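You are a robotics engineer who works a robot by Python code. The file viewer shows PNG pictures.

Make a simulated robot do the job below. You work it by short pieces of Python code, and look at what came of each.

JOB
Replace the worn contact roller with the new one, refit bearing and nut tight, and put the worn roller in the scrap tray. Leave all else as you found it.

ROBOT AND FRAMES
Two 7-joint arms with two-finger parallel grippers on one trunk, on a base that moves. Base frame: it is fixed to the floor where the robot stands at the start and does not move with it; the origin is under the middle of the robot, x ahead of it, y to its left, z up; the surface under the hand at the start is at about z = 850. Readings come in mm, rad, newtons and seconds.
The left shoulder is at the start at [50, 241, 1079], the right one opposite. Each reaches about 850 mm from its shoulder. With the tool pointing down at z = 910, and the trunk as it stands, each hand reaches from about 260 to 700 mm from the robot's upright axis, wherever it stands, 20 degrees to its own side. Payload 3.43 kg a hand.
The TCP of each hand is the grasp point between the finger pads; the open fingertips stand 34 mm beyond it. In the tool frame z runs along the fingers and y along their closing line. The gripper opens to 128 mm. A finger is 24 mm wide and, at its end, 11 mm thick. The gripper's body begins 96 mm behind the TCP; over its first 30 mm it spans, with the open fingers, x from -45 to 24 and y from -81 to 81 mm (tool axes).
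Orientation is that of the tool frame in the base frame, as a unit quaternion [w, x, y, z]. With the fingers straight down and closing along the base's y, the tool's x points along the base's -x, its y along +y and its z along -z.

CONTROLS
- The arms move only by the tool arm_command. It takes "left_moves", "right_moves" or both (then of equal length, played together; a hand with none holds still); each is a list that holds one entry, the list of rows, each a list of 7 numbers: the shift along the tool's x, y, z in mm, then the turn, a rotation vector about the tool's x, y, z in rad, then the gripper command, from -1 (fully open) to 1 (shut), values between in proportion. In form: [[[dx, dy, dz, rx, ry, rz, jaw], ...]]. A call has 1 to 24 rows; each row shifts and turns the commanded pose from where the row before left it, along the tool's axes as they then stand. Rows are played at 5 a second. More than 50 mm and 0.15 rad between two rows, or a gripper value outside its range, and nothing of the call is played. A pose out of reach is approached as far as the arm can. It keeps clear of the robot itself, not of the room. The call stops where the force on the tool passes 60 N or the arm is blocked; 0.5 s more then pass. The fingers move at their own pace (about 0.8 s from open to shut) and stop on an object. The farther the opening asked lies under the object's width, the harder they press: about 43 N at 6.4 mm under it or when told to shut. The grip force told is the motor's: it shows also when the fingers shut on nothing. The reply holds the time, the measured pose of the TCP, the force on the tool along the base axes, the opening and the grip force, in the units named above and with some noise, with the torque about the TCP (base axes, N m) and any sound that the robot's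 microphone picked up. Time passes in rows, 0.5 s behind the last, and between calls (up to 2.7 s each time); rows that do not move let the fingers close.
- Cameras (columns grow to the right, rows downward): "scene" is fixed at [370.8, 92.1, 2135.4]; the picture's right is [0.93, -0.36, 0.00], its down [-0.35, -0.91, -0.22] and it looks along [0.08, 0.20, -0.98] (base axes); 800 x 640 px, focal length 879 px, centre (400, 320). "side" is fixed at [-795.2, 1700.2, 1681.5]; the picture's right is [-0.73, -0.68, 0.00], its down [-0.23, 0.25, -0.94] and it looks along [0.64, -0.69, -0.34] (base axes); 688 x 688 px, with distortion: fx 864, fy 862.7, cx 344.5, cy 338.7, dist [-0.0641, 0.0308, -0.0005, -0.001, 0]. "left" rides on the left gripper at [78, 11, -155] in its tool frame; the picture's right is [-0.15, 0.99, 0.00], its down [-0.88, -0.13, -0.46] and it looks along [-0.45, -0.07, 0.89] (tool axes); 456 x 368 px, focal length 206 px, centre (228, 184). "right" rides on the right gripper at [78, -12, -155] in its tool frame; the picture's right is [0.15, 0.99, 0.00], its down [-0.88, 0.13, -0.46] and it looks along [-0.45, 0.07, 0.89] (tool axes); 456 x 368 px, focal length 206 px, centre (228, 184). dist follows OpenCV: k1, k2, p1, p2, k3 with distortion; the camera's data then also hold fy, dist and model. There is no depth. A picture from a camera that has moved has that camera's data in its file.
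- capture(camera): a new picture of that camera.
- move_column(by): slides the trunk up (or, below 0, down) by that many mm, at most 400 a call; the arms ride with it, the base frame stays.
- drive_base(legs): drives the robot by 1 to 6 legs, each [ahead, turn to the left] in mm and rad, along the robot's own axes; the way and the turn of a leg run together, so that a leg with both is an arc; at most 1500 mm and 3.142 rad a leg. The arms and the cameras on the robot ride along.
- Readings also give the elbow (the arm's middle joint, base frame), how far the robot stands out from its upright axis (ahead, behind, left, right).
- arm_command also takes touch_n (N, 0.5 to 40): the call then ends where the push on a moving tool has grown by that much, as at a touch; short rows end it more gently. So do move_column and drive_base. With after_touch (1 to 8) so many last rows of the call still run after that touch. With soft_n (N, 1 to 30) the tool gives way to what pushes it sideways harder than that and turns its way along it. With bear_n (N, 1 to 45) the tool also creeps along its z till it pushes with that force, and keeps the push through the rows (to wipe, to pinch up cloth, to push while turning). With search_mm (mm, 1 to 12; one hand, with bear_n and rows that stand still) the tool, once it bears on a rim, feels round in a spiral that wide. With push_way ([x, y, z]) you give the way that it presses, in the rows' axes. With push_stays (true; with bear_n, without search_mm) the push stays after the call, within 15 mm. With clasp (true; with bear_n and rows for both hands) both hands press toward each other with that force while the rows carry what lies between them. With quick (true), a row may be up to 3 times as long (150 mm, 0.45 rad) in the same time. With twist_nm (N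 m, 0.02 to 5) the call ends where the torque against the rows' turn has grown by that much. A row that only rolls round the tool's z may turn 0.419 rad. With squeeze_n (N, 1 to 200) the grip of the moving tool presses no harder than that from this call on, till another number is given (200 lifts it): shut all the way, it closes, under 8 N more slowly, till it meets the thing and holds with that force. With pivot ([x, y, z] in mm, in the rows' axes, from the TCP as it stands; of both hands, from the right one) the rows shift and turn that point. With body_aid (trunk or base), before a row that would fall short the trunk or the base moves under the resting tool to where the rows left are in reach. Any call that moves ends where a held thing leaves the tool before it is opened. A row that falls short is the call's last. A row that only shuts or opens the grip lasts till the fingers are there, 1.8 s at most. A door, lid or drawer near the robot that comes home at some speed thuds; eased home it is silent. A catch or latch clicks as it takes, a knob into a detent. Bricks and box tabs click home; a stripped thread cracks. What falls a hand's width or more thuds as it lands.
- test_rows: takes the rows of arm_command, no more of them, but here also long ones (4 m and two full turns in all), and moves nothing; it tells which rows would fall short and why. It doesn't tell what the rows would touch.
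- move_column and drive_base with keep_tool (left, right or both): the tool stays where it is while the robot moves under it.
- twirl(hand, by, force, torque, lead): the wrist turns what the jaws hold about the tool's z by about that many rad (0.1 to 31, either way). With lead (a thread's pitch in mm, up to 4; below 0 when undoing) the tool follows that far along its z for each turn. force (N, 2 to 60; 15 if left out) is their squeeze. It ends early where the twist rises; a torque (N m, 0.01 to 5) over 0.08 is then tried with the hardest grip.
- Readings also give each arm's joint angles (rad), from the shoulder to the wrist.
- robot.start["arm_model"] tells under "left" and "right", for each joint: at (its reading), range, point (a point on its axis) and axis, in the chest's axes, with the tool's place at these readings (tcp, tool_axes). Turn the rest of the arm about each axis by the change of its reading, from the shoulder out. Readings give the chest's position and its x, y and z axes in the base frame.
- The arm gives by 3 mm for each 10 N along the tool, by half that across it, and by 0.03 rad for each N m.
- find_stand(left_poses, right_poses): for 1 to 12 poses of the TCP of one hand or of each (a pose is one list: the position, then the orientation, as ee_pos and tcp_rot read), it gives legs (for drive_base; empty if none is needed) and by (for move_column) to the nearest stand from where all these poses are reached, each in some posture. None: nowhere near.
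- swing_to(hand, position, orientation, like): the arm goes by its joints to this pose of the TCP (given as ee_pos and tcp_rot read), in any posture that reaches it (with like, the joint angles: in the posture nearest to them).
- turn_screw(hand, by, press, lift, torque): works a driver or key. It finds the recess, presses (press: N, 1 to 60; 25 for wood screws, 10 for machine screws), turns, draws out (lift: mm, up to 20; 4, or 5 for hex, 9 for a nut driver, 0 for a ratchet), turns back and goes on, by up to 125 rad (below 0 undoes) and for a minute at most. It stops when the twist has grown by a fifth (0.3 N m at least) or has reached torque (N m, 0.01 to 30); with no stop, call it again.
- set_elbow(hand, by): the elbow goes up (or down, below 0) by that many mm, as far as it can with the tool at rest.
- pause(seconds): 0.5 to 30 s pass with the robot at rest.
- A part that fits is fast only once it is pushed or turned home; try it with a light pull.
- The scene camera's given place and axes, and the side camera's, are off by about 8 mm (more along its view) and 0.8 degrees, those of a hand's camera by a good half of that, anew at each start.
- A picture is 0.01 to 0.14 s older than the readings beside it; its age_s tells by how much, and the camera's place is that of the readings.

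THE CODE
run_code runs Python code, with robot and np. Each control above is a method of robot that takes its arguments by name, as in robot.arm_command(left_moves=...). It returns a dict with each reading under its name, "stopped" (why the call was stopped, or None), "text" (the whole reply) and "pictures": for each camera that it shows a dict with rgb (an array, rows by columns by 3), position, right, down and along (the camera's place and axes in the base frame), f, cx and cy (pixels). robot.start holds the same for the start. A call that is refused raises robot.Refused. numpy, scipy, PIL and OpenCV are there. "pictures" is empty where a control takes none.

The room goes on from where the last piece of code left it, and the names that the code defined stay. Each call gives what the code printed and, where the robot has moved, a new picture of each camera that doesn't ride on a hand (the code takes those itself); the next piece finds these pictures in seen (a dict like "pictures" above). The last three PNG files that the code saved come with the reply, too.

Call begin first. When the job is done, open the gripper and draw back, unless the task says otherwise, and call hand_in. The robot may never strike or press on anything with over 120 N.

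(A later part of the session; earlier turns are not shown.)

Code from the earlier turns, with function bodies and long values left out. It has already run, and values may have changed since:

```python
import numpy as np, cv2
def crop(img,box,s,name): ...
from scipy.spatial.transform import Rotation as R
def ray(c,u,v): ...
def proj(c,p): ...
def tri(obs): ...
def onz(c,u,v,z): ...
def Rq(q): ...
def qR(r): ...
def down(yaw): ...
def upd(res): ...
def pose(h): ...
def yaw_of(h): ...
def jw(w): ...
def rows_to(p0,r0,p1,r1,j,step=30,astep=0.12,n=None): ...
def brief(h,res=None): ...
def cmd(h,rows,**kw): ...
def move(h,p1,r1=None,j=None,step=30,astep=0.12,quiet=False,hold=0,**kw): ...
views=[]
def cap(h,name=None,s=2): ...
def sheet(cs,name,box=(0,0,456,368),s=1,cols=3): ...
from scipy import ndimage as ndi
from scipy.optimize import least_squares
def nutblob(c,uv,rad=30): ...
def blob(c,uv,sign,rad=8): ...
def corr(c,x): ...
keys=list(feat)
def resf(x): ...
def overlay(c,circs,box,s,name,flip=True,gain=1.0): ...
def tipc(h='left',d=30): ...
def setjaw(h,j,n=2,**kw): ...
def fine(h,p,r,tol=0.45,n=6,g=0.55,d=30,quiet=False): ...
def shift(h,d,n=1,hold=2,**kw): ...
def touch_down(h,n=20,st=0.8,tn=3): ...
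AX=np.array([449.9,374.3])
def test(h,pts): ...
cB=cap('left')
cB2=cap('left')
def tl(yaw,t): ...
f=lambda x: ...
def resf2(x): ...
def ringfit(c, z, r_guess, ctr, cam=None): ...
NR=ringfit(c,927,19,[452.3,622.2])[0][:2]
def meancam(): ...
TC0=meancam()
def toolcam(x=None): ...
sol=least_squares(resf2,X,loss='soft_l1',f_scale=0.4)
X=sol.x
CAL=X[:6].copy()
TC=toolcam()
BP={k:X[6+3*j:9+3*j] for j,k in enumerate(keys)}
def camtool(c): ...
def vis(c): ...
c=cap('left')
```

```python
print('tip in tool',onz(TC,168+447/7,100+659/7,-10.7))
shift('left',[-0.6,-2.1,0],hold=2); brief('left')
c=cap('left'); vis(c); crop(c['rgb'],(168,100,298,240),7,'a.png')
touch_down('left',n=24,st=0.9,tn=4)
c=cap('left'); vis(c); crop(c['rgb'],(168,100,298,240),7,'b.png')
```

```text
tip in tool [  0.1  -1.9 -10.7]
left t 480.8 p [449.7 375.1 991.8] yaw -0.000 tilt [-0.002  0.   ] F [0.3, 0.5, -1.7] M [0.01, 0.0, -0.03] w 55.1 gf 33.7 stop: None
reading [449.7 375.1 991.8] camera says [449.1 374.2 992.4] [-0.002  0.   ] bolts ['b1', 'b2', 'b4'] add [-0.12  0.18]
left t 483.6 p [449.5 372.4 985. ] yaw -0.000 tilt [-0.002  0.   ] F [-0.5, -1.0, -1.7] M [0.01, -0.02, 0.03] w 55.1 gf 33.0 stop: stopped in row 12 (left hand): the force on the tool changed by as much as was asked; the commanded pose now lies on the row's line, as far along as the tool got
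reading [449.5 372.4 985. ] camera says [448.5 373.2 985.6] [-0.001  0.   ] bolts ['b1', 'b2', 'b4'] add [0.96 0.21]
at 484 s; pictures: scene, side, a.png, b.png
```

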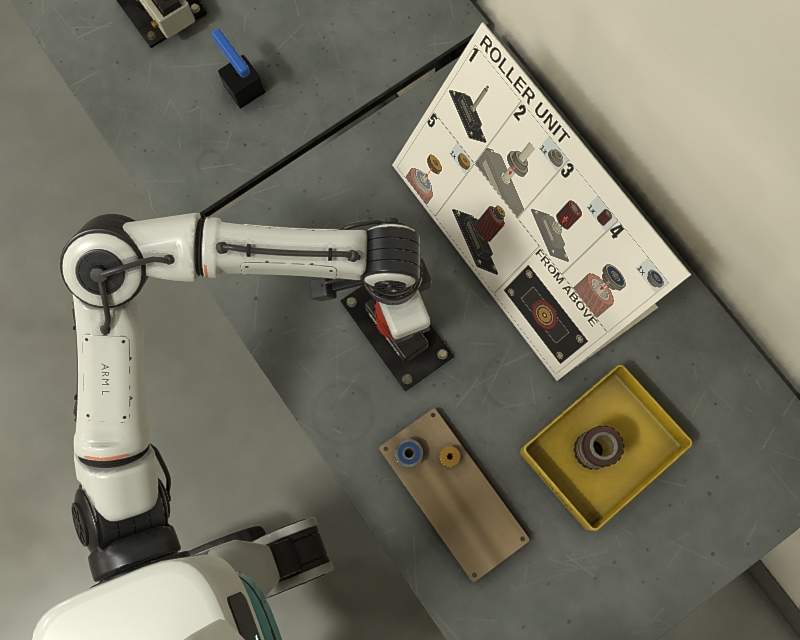

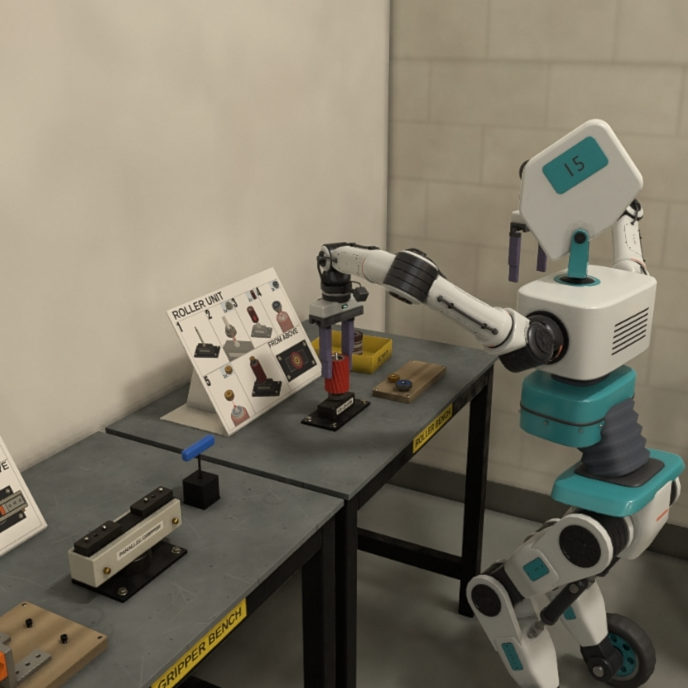

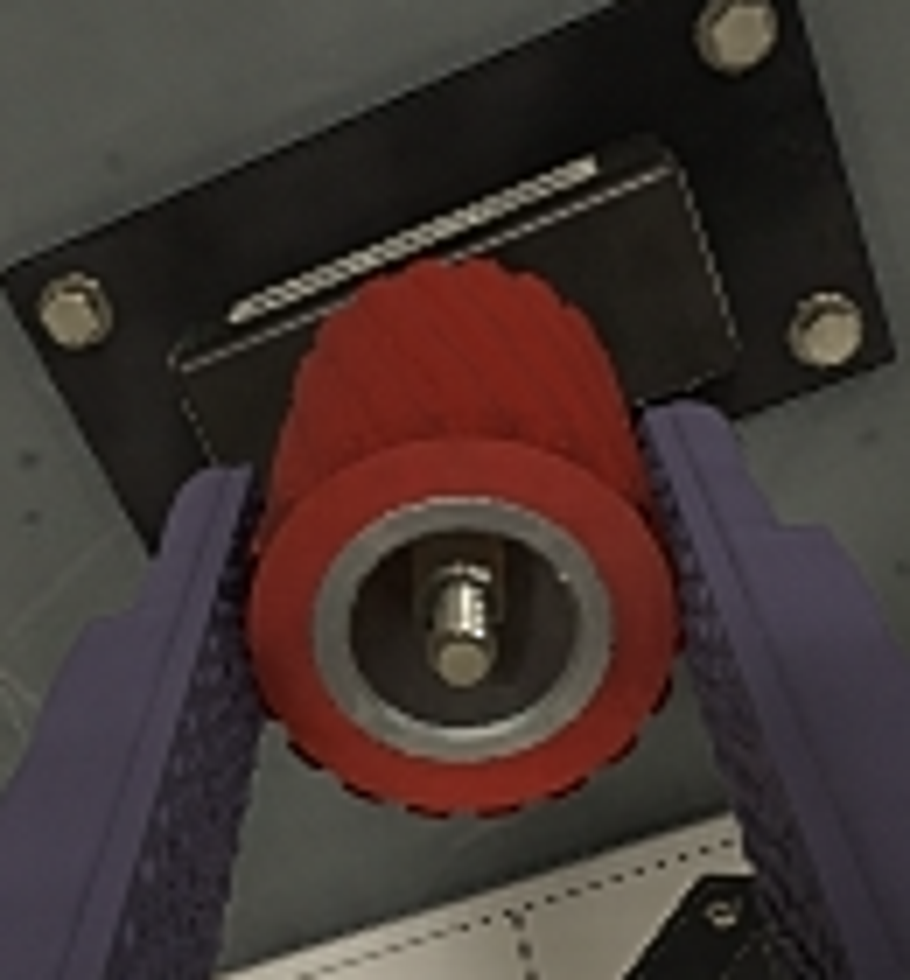

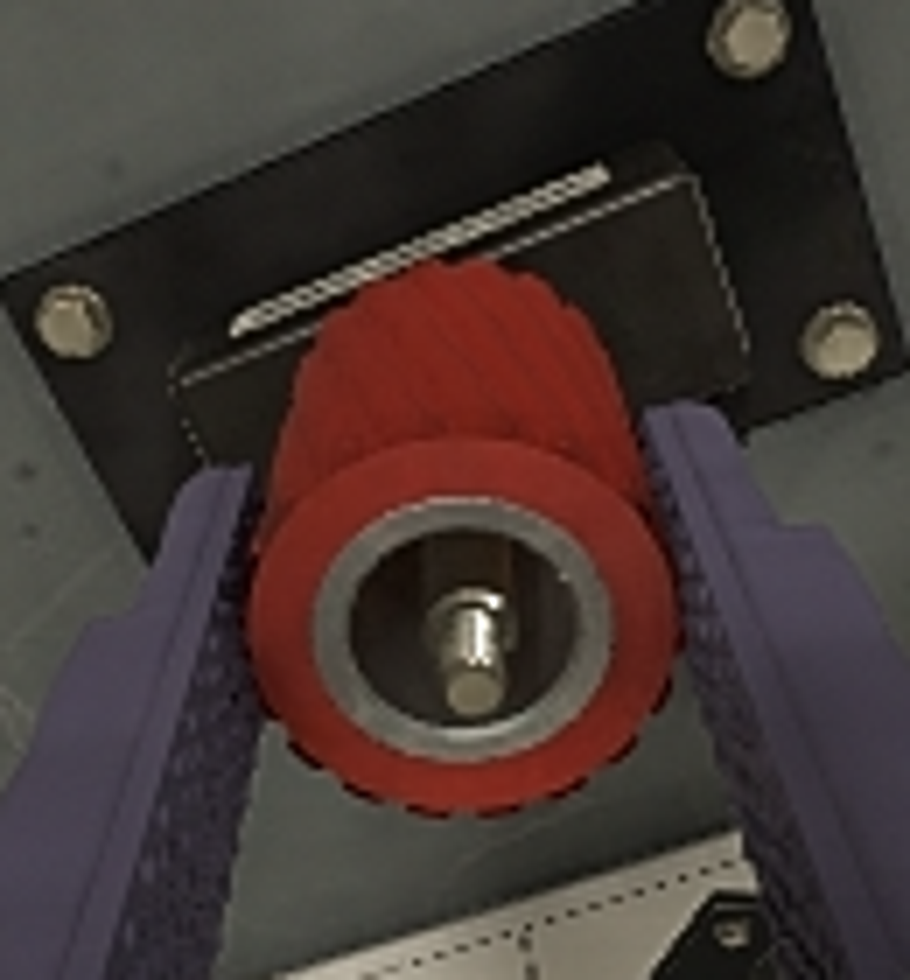

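```python
print('tip in tool',onz(TC,168+473/7,100+691/7,-17))
shift('left',[0,1.1,1.5],hold=3); brief('left')
c=cap('left'); vis(c); crop(c['rgb'],(168,100,298,240),7,'a.png')
touch_down('left',n=24,st=0.7,tn=5)
c=cap('left'); vis(c); crop(c['rgb'],(168,100,298,240),7,'b.png')
```

```text
tip in tool [ -1.1   1.  -17. ]
left t 484.5 p [448.2 373.6 986. ] yaw -0.000 tilt [-0.002  0.   ] F [-0.5, 0.3, -2.2] M [0.02, 0.01, 0.01] w 55.1 gf 33.5 stop: None
reading [448.2 373.6 986. ] camera says [448.8 375.1 986.8] [-0.002  0.001] bolts ['b1', 'b2', 'b4'] add [-0.81 -0.53]
left t 489.2 p [449.6 373.8 975.6] yaw -0.000 tilt [ 0.    -0.002] F [0.9, -0.4, -2.2] M [-0.04, -0.06, 0.04] w 55.1 gf 34.0 stop: stopped in row 21 (left hand): the force on the tool changed by as much as was asked; the commanded pose now lies on the row's line, as far along as the tool got
reading [449.6 373.8 975.6] camera says [448.9 375.2 974.6] [-0.002 -0.001] bolts ['b1', 'b2', 'b4'] add [ 0.79 -0.62]
at 489 s; pictures: scene, side, a.png, b.png
```

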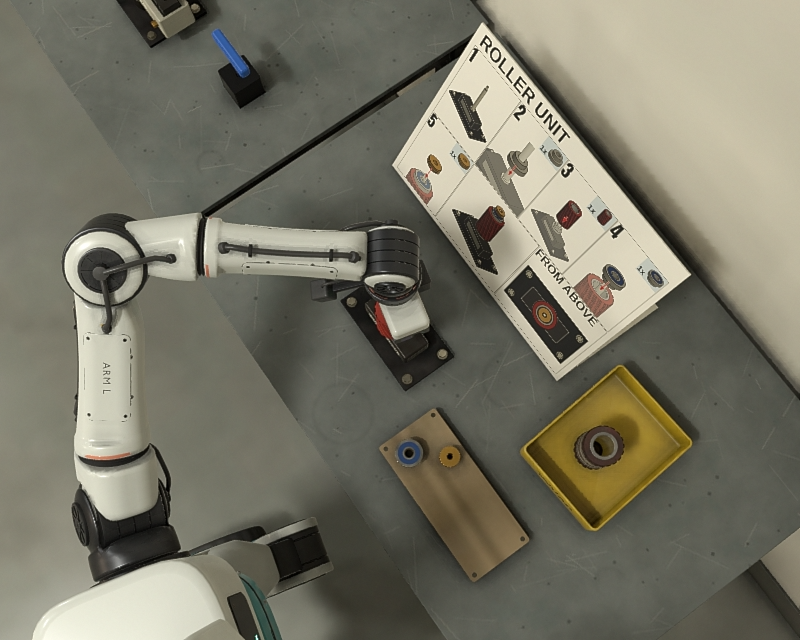

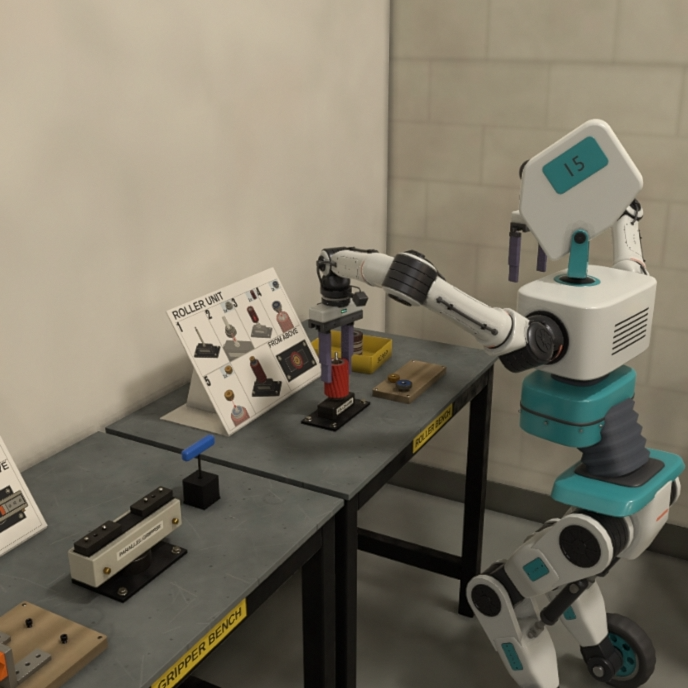

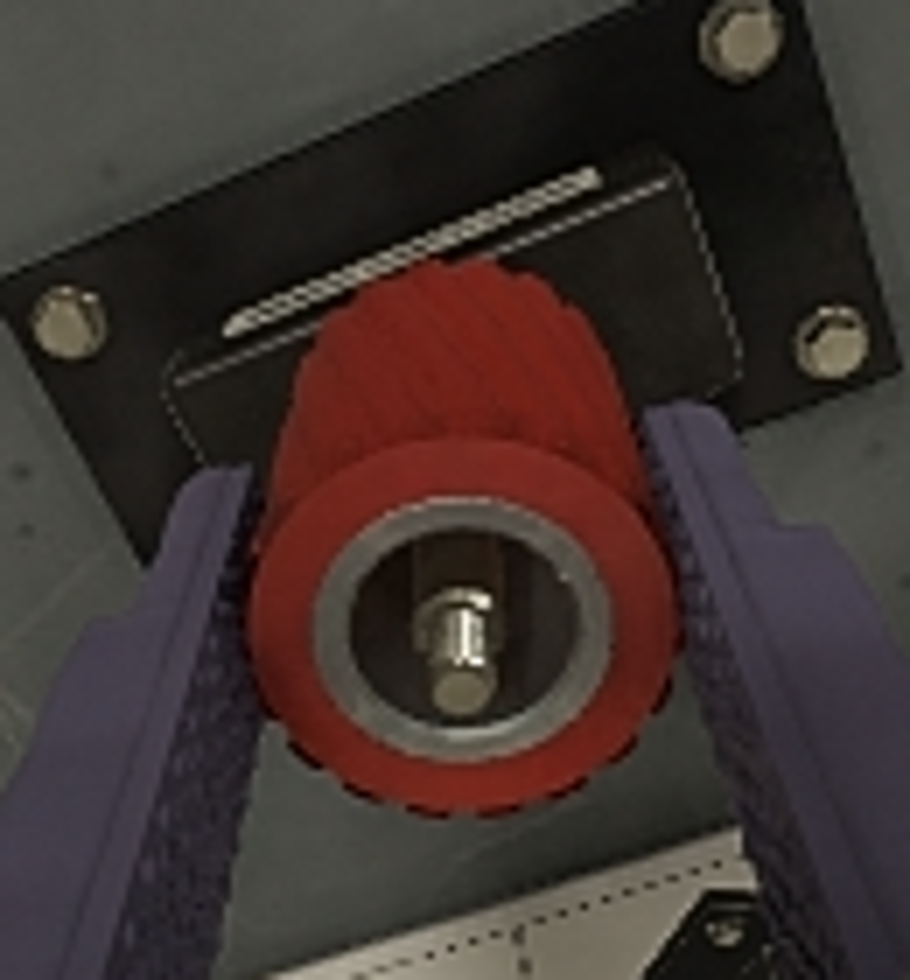

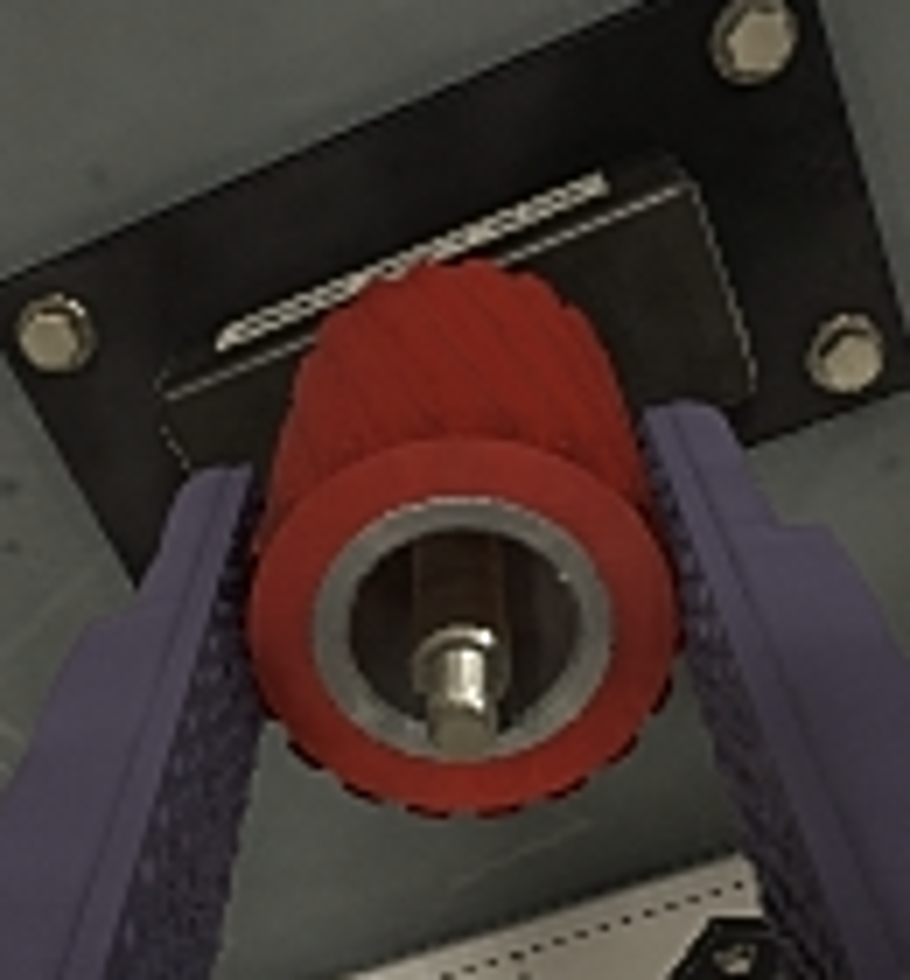

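```python
touch_down('left',n=10,st=0.5,tn=10)
res=setjaw('left',jw(74),4); brief('left',res)
shift('left',[0,0,46],n=4,hold=1); brief('left')
setjaw('left',jw(47),3)
touch_down('left',n=24,st=0.7); print('roller top',pose('left')[0][2]-34)
c=cap('left'); vis(c); crop(c['rgb'],(168,120,298,230),7,'a.png')
```

```text
left t 492.0 p [449.6 373.7 975.5] yaw -0.000 tilt [0. 0.] F [0.5, 1.6, 0.3] M [0.02, -0.06, -0.01] w 55.1 gf 33.8 stop: stopped in row 10 (left hand): the force on the tool changed by as much as was asked; the commanded pose now lies on the row's line, as far along as the tool got
left t 493.1 p [449.6 373.7 975.5] yaw -0.000 tilt [0. 0.] F [0.1, -0.9, 0.2] M [-0.03, -0.01, -0.02] w 73.9 gf 0.0 stop: None
   > left joints allow a turn about the tool's z of: [3.491, -2.793]
left t 494.5 p [ 447.9  375.2 1021.3] yaw -0.000 tilt [0. 0.] F [0.6, -0.4, 0.8] M [0.0, 0.03, 0.01] w 73.9 gf 0.0 stop: None
left t 499.4 p [ 448.5  374.3 1012.8] yaw -0.000 tilt [0. 0.] F [-0.4, 0.9, 1.0] M [0.0, 0.0, 0.01] w 47.4 gf 0.1 stop: stopped in row 14 (left hand): the force on the tool changed by as much as was asked; the commanded pose now lies on the row's line, as far along as the tool got
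roller top 978.8
reading [ 448.5  374.3 1012.8] camera says [ 450.   374.5 1012.3] [-0.001 -0.001] bolts ['b1', 'b2', 'b4'] add [-0.52 -0.01]
at 499 s; pictures: scene, side, a.png
```

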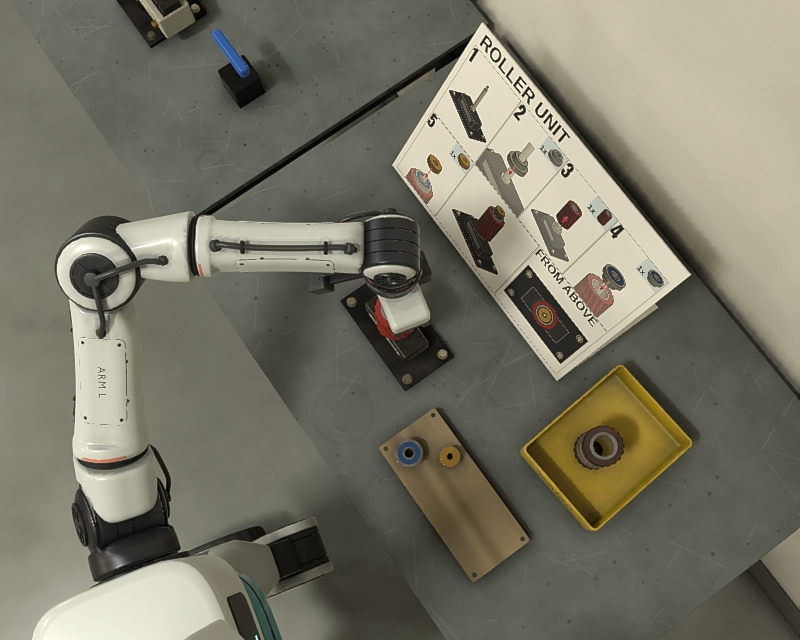

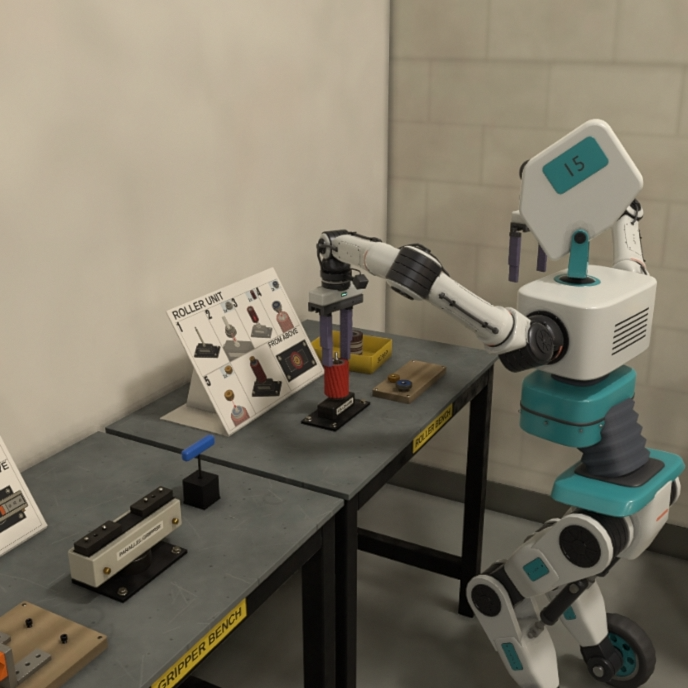

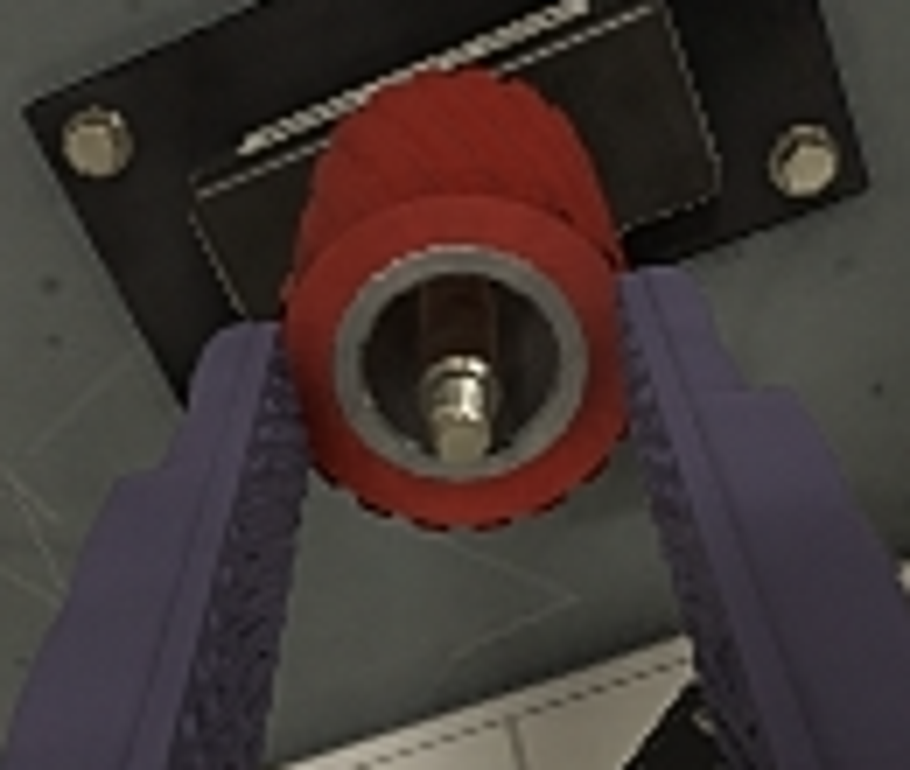

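```python
def blue(c,uv=(233.6,175.4),rad=32):
    im=c['rgb'].astype(float); s=4; u0,v0=int(uv[0])-rad,int(uv[1])-rad
    sub=cv2.resize(im[v0:v0+2*rad,u0:u0+2*rad],None,fx=s,fy=s,interpolation=cv2.INTER_CUBIC)
    d=sub[...,2]-sub[...,0]; m=(d>0.45*np.percentile(d,95))&(sub[...,2]>sub[...,1])&(sub[...,1]>sub[...,0]+6)
    lab,n=ndi.label(m); k=1+np.argmax(ndi.sum(m,lab,range(1,n+1))); f=ndi.binary_fill_holes(lab==k)
    cy,cx=ndi.center_of_mass(f); return np.array([u0+(cx+.5)/s,v0+(cy+.5)/s]),np.sqrt(f.sum()/np.pi)/s
print('ref',blue(cB),blue(cB2)); BREF=blue(cB)[0]
shift('left',[0,0,60],n=4,hold=0)
move('left',[420,240,1075],down(0),j=jw(58),quiet=True)
move('left',[397.5,191.6,1010],down(0),quiet=True)
move('left',[397.5,191.6,940],down(0),quiet=True,step=20,hold=1)
move('left',[397.5,191.6,914.5],down(0),step=4,touch_n=4,hold=2)
c=cap('left'); b=blue(c); print(b, onz(TC,*b[0],26.8)-onz(TC,*BREF,26.8))
crop(c['rgb'],(168,120,298,230),7,'a.png')
```

```text
ref (array([233.28760617, 175.58018552]), np.float64(14.91705415993239)) (array([233.40769317, 175.69994417]), np.float64(14.923721000113245))
left t 506.4 p [398.3 189.1 913.1] yaw -0.002 tilt [-0.002  0.002] F [0.5, 0.8, 0.2] M [-0.04, 0.01, -0.01] w 58.2 gf 0.0 stop: None
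   > left joints allow a turn about the tool's z of: [4.014, -1.92]
(array([235.02405119, 175.37440424]), np.float64(15.013433589752104)) [0.  1.7 0. ]
at 506 s; pictures: scene, side, a.png
```

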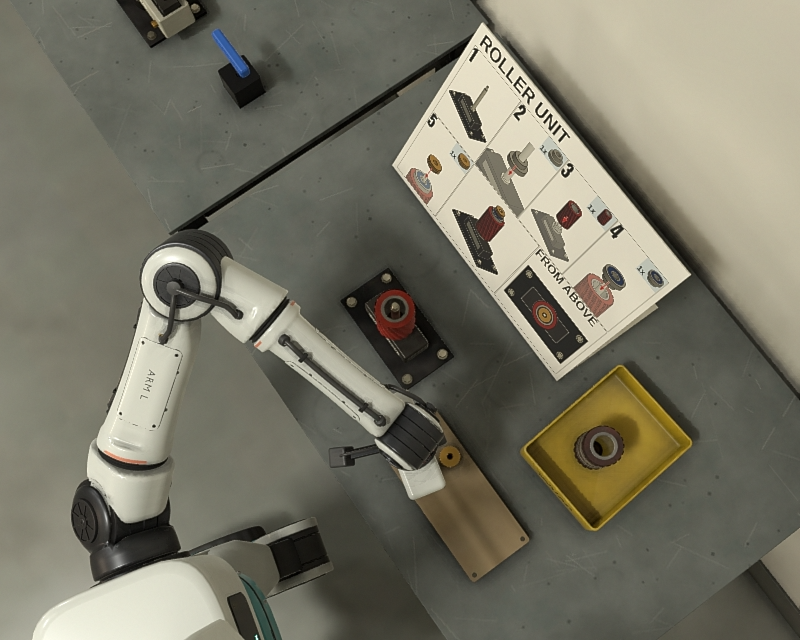

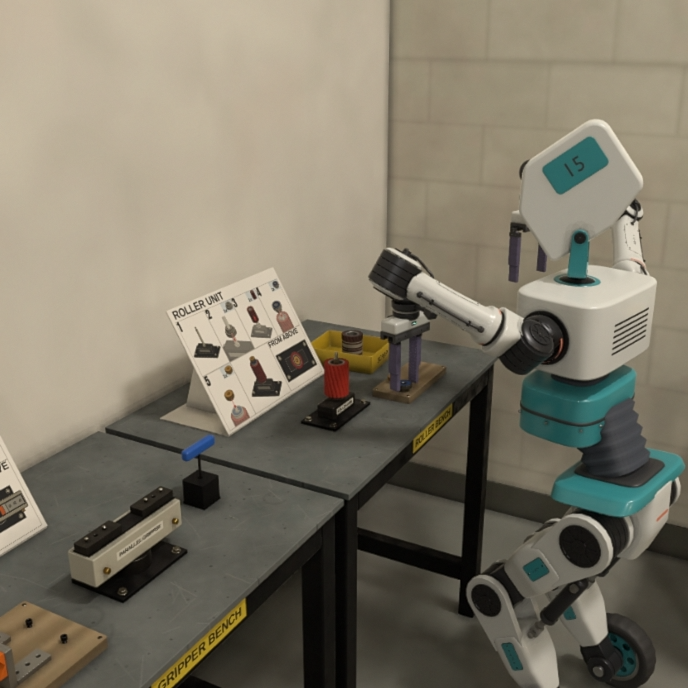

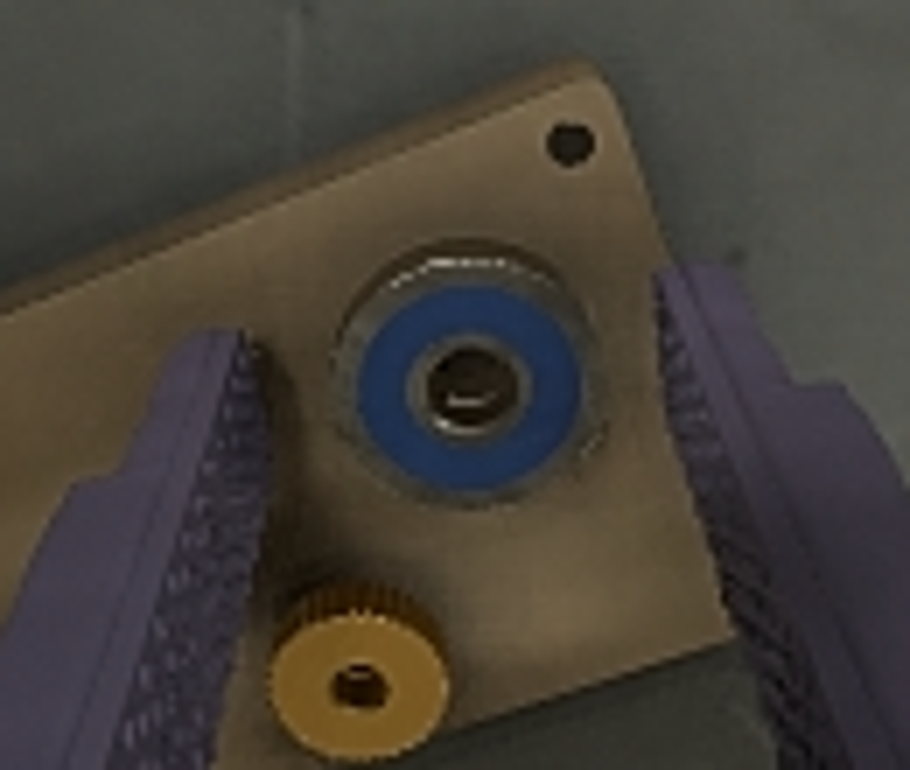

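```python
shift('left',[0,1.4,0.4],hold=3)
c=cap('left'); b=blue(c); print(b, onz(TC,*b[0],26.8)-onz(TC,*BREF,26.8))
setjaw('left',1.0,5,squeeze_n=30); upd(robot.pause(seconds=0.5)); brief('left')
c=cap('left'); b=blue(c); print(b, onz(TC,*b[0],26.8)-onz(TC,*BREF,26.8))
shift('left',[0,0,30],n=6,hold=1); brief('left')
move('left',[400,200,1020],down(0),quiet=True)
move('left',[420,250,1085],down(0),quiet=True)
move('left',[449.6,374.4,1085],down(0),quiet=True,hold=1)
shift('left',[0,0,-30],n=6,hold=2,touch_n=4); brief('left')
c=cap('left'); b=blue(c); print(b, onz(TC,*b[0],26.8)-onz(TC,*BREF,26.8)); print(vis(c)[0])
crop(c['rgb'],(168,110,298,220),7,'a.png')
```

```text
(array([233.75943522, 175.95652659]), np.float64(14.93238344242959)) [-0.5  0.4  0. ]
left t 509.8 p [398.1 192.2 913.2] yaw -0.002 tilt [0.    0.002] F [-0.4, -0.1, -0.5] M [-0.01, 0.01, 0.0] w 39.1 gf 28.2 stop: None
(array([233.24103943, 175.98938172]), np.float64(14.900374009171514)) [-0.5 -0.2  0. ]
left t 511.4 p [398.4 193.3 942.8] yaw -0.002 tilt [-0.002  0.002] F [0.3, 0.6, -1.7] M [0.02, 0.0, 0.01] w 39.1 gf 28.6 stop: None
left t 516.9 p [ 452.6  373.9 1054.4] yaw -0.000 tilt [0.002 0.   ] F [0.3, 0.0, -0.3] M [-0.01, 0.0, 0.01] w 39.1 gf 28.8 stop: None
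(array([233.34330545, 176.03658182]), np.float64(14.911718541712899)) [-0.5 -0.1  0. ]
reading [ 452.6  373.9 1054.4] camera says [ 451.8  374.5 1054.9] [0.001 0.   ] bolts ['b1', 'b2', 'b3', 'b4'] add [-0.34 -0.02]
[ 451.43635057  374.47449919 1054.91614193]
at 517 s; pictures: scene, side, a.png
```

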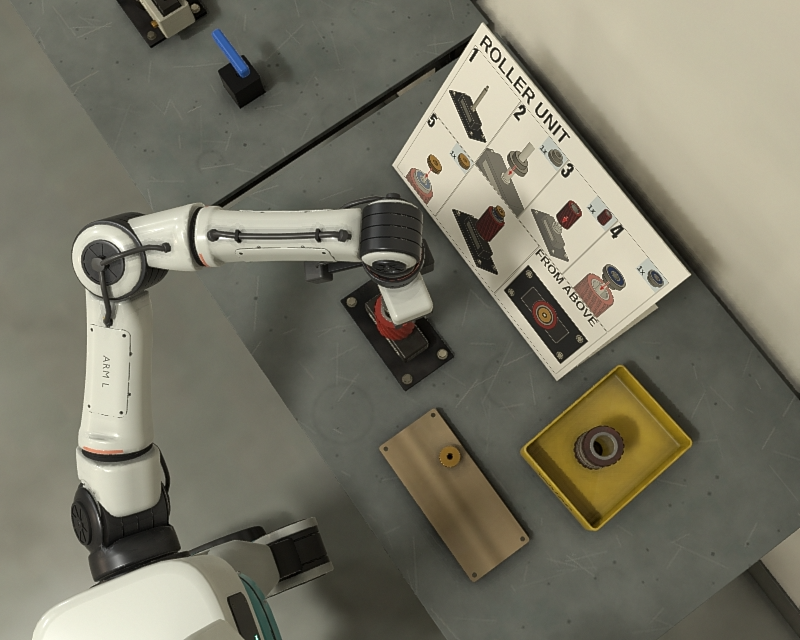

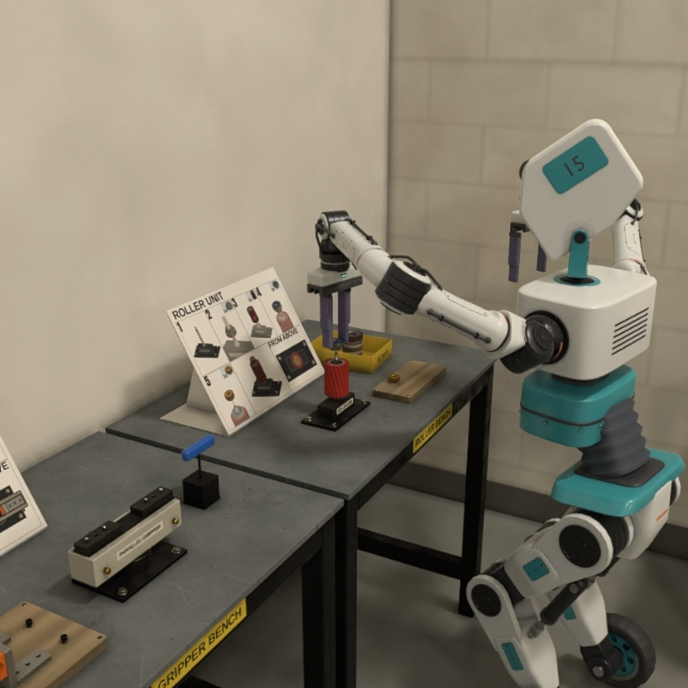

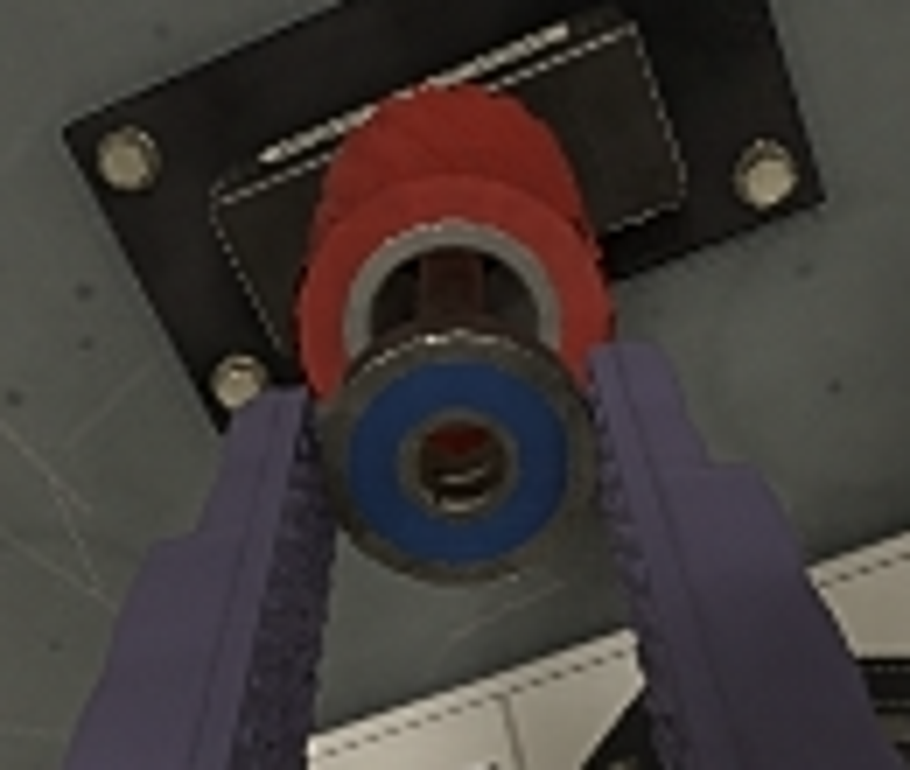

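```python
shift('left',[-2.0,0,-4],n=2,hold=3)
c=cap('left'); print(vis(c)[0])
res=touch_down('left',n=17,st=1.0,tn=3)
c=cap('left'); print(vis(c)[0]); crop(c['rgb'],(168,120,298,230),7,'a.png')
```

```text
reading [ 450.   373.9 1050.5] camera says [ 450.1  374.5 1052.3] [ 0.    -0.001] bolts ['b1', 'b2', 'b4'] add [-0.78 -0.17]
[ 449.36533648  374.37067281 1052.30401015]
left t 521.9 p [ 448.7  374.5 1033.5] yaw -0.000 tilt [0.002 0.   ] F [0.2, -0.6, -0.7] M [0.02, -0.03, 0.0] w 39.1 gf 28.2 stop: None
reading [ 448.7  374.5 1033.5] camera says [ 448.7  374.6 1034. ] [-0.     0.001] bolts ['b1', 'b2', 'b4'] add [ 0.27 -0.78]
[ 448.99381351  373.82353687 1034.03534804]
at 522 s; pictures: scene, side, a.png
```

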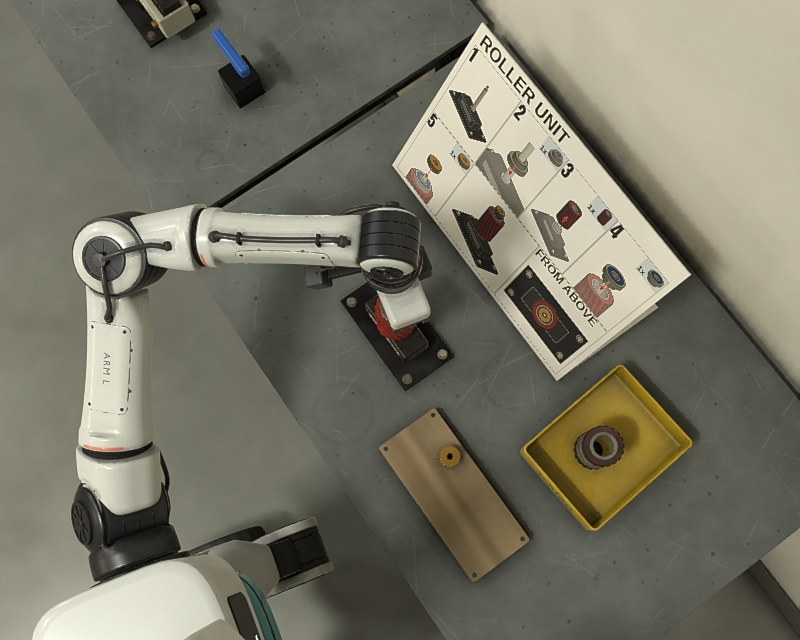

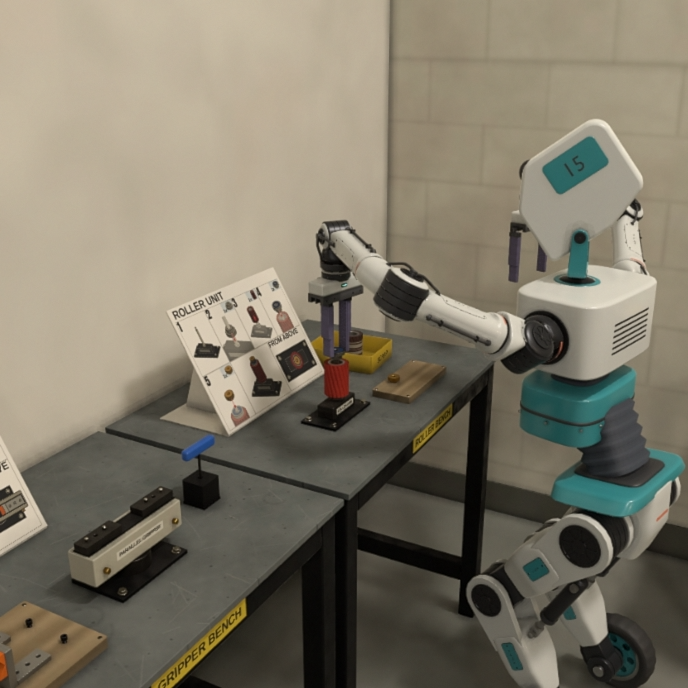

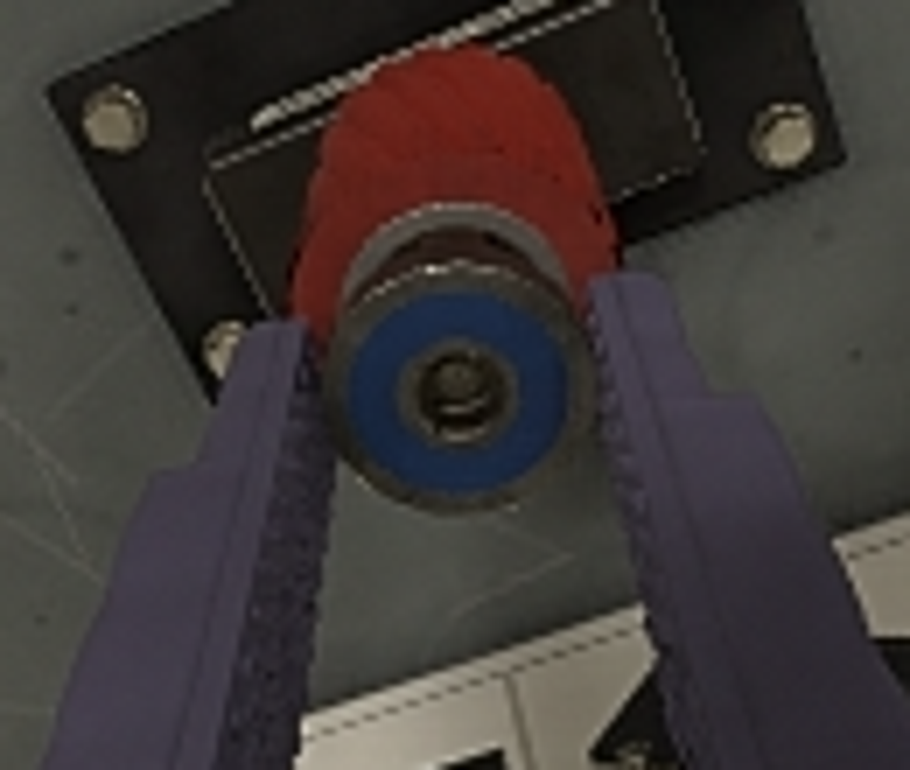

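```python
shift('left',[0,0.3,0],hold=0)
res=touch_down('left',n=24,st=0.95,tn=5)
c=cap('left'); print(vis(c)[0],blue(c)); crop(c['rgb'],(168,120,298,230),7,'a.png')
```

```text
left t 527.8 p [ 448.4  374.3 1014.1] yaw -0.002 tilt [-0.    -0.002] F [-1.3, -2.4, 0.2] M [-0.03, 0.01, 0.01] w 39.1 gf 28.8 stop: stopped in row 24 (left hand): the force on the tool changed by as much as was asked; the commanded pose now lies on the row's line, as far along as the tool got
reading [ 448.4  374.3 1014.1] camera says [ 449.8  374.5 1014.5] [ 0.001 -0.   ] bolts ['b1', 'b2', 'b3', 'b4'] add [-0.35  0.36]
[ 449.40267545  374.81730108 1014.47499504] (array([233.27868982, 176.10205718]), np.float64(14.840840504206515))
at 528 s; pictures: scene, side, a.png
```

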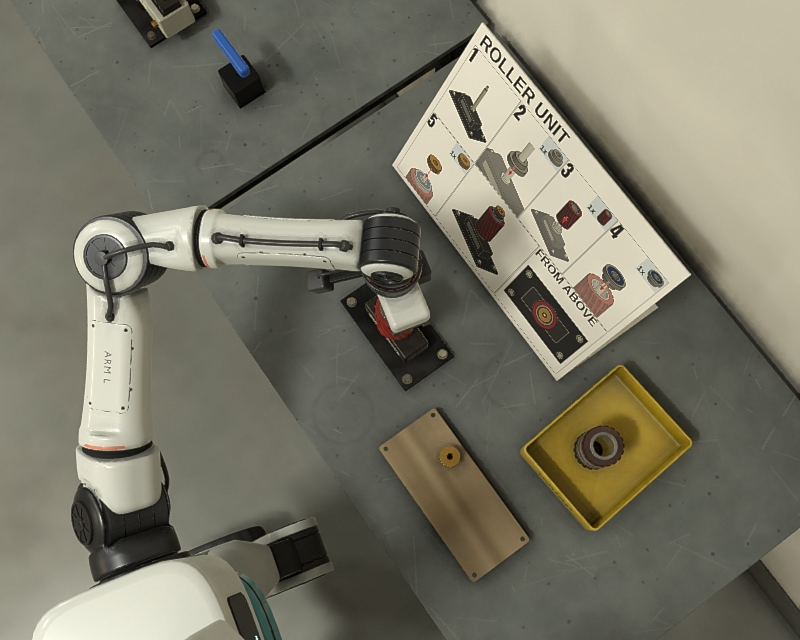

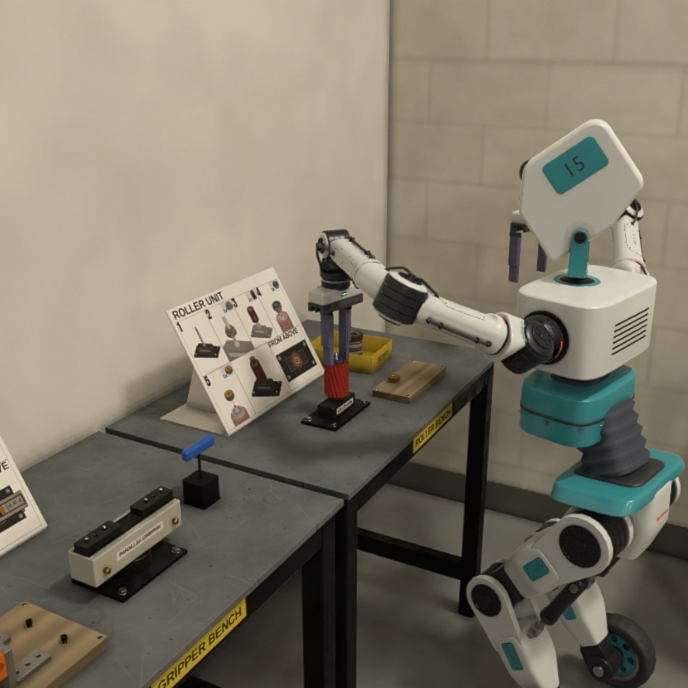

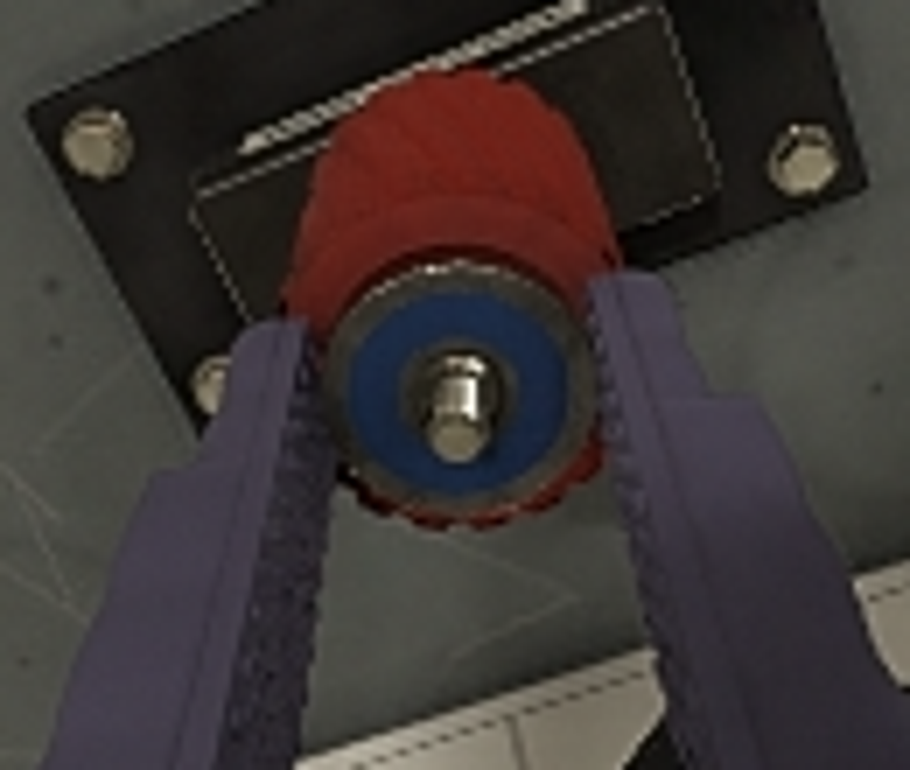

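```python
setjaw('left',jw(52),3)
shift('left',[0,0,14],n=3,hold=1)
setjaw('left',jw(24),3)
touch_down('left',n=20,st=0.6,tn=3); print('bearing top',pose('left')[0][2]-34)
touch_down('left',n=12,st=0.5,tn=10); print('bearing top',pose('left')[0][2]-34)
shift('left',[0,0,55],n=4,hold=0)
move('left',[450,220,1075],down(0),j=jw(48),quiet=True)
move('left',[450,167.6,990],down(0),quiet=True)
move('left',[450,167.6,935],down(0),quiet=True,step=20,hold=1)
move('left',[450,167.6,909.5],down(0),step=4,touch_n=4,hold=2)
def gold(c,uv=(233.6,176),rad=26):
    im=c['rgb'].astype(float); s=4; u0,v0=int(uv[0])-rad,int(uv[1])-rad
    sub=cv2.resize(im[v0:v0+2*rad,u0:u0+2*rad],None,fx=s,fy=s,interpolation=cv2.INTER_CUBIC)
    m=(sub[...,2]<0.42*sub[...,0])&(sub[...,1]>0.55*sub[...,0])&(sub[...,0]>25)
    lab,n=ndi.label(m); k=1+np.argmax(ndi.sum(m,lab,range(1,n+1))); f=ndi.binary_fill_holes(lab==k)
    ys,xs=np.nonzero(f); cy,cx=ys.mean(),xs.mean()
    return np.array([u0+(cx+.5)/s,v0+(cy+.5)/s]).round(2),round(np.sqrt(f.sum()/np.pi)/s,2),round(v0+(np.percentile(ys,99.5)+1)/s,2)
c=cap('left'); print(gold(c)); crop(c['rgb'],(168,120,298,230),7,'a.png')
for i in range(9,24): print(i,views[i]['tcp'][0],gold(views[i]))
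```

```text
left t 534.9 p [ 449.6  374.7 1022.3] yaw -0.002 tilt [-0.    -0.002] F [0.3, 0.4, 0.5] M [-0.01, 0.01, 0.04] w 24.1 gf 0.3 stop: stopped in row 14 (left hand): the force on the tool changed by as much as was asked; the commanded pose now lies on the row's line, as far along as the tool got
bearing top 988.3
left t 538.0 p [ 450.2  375.2 1021.2] yaw -0.002 tilt [ 0.002 -0.002] F [0.5, -1.0, 3.2] M [-0.02, -0.01, 0.03] w 23.9 gf 0.1 stop: stopped in row 12 (left hand): the force on the tool changed by as much as was asked; the commanded pose now lies on the row's line, as far along as the tool got
bearing top 987.2
left t 545.3 p [450.2 168.8 911.2] yaw 0.004 tilt [-0.006  0.006] F [0.3, 0.0, -0.1] M [-0.01, 0.02, 0.02] w 48.1 gf 0.0 stop: None
   > left joints allow a turn about the tool's z of: [4.014, -1.92]
(array([231.82, 173.71]), np.float64(14.51), np.float64(187.75))
9 [ 449.8  375.1 1028.6] (array([231.23, 175.2 ]), np.float64(14.22), np.float64(188.5))
10 [ 449.5  374.1 1028.4] (array([233.22, 174.98]), np.float64(14.01), np.float64(188.25))
11 [ 449.7  373.2 1027.9] (array([233.39, 176.14]), np.float64(14.08), np.float64(189.5))
12 [ 450.2  374.3 1029.3] (array([233.17, 174.56]), np.float64(14.16), np.float64(188.0))
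13 [ 448.6  373.8 1029.8] (array([233.34, 175.48]), np.float64(13.91), np.float64(188.5))
14 [ 449.9  374.8 1028.4] (array([233.4 , 174.57]), np.float64(14.19), np.float64(188.0))
15 [ 449.5  374.3 1031.6] (array([233.62, 174.92]), np.float64(14.03), np.float64(188.25))
16 [ 449.7  374.2 1033.9] (array([233.18, 174.63]), np.float64(13.81), np.float64(187.75))
17 [ 448.3  372.9 1036.9] (array([232.42, 173.72]), np.float64(13.64), np.float64(186.75))
18 [ 449.1  375.1 1038. ] (array([233.38, 173.42]), np.float64(13.72), np.float64(186.5))
19 [ 450.7  374.1 1042.4] (array([233.58, 173.28]), np.float64(13.49), np.float64(186.25))
20 [ 451.7  375.6 1078.3] (array([233.29, 173.36]), np.float64(13.78), np.float64(186.5))
21 [436.7 127.  949.9] (array([233.25, 173.14]), np.float64(14.29), np.float64(187.25))
22 [450.3 167.5 910.5] (array([233.04, 173.37]), np.float64(14.38), np.float64(187.5))
23 [449.5 167.5 910.4] (array([233.04, 173.63]), np.float64(14.59), np.float64(187.5))
at 545 s; pictures: scene, side, a.png
```

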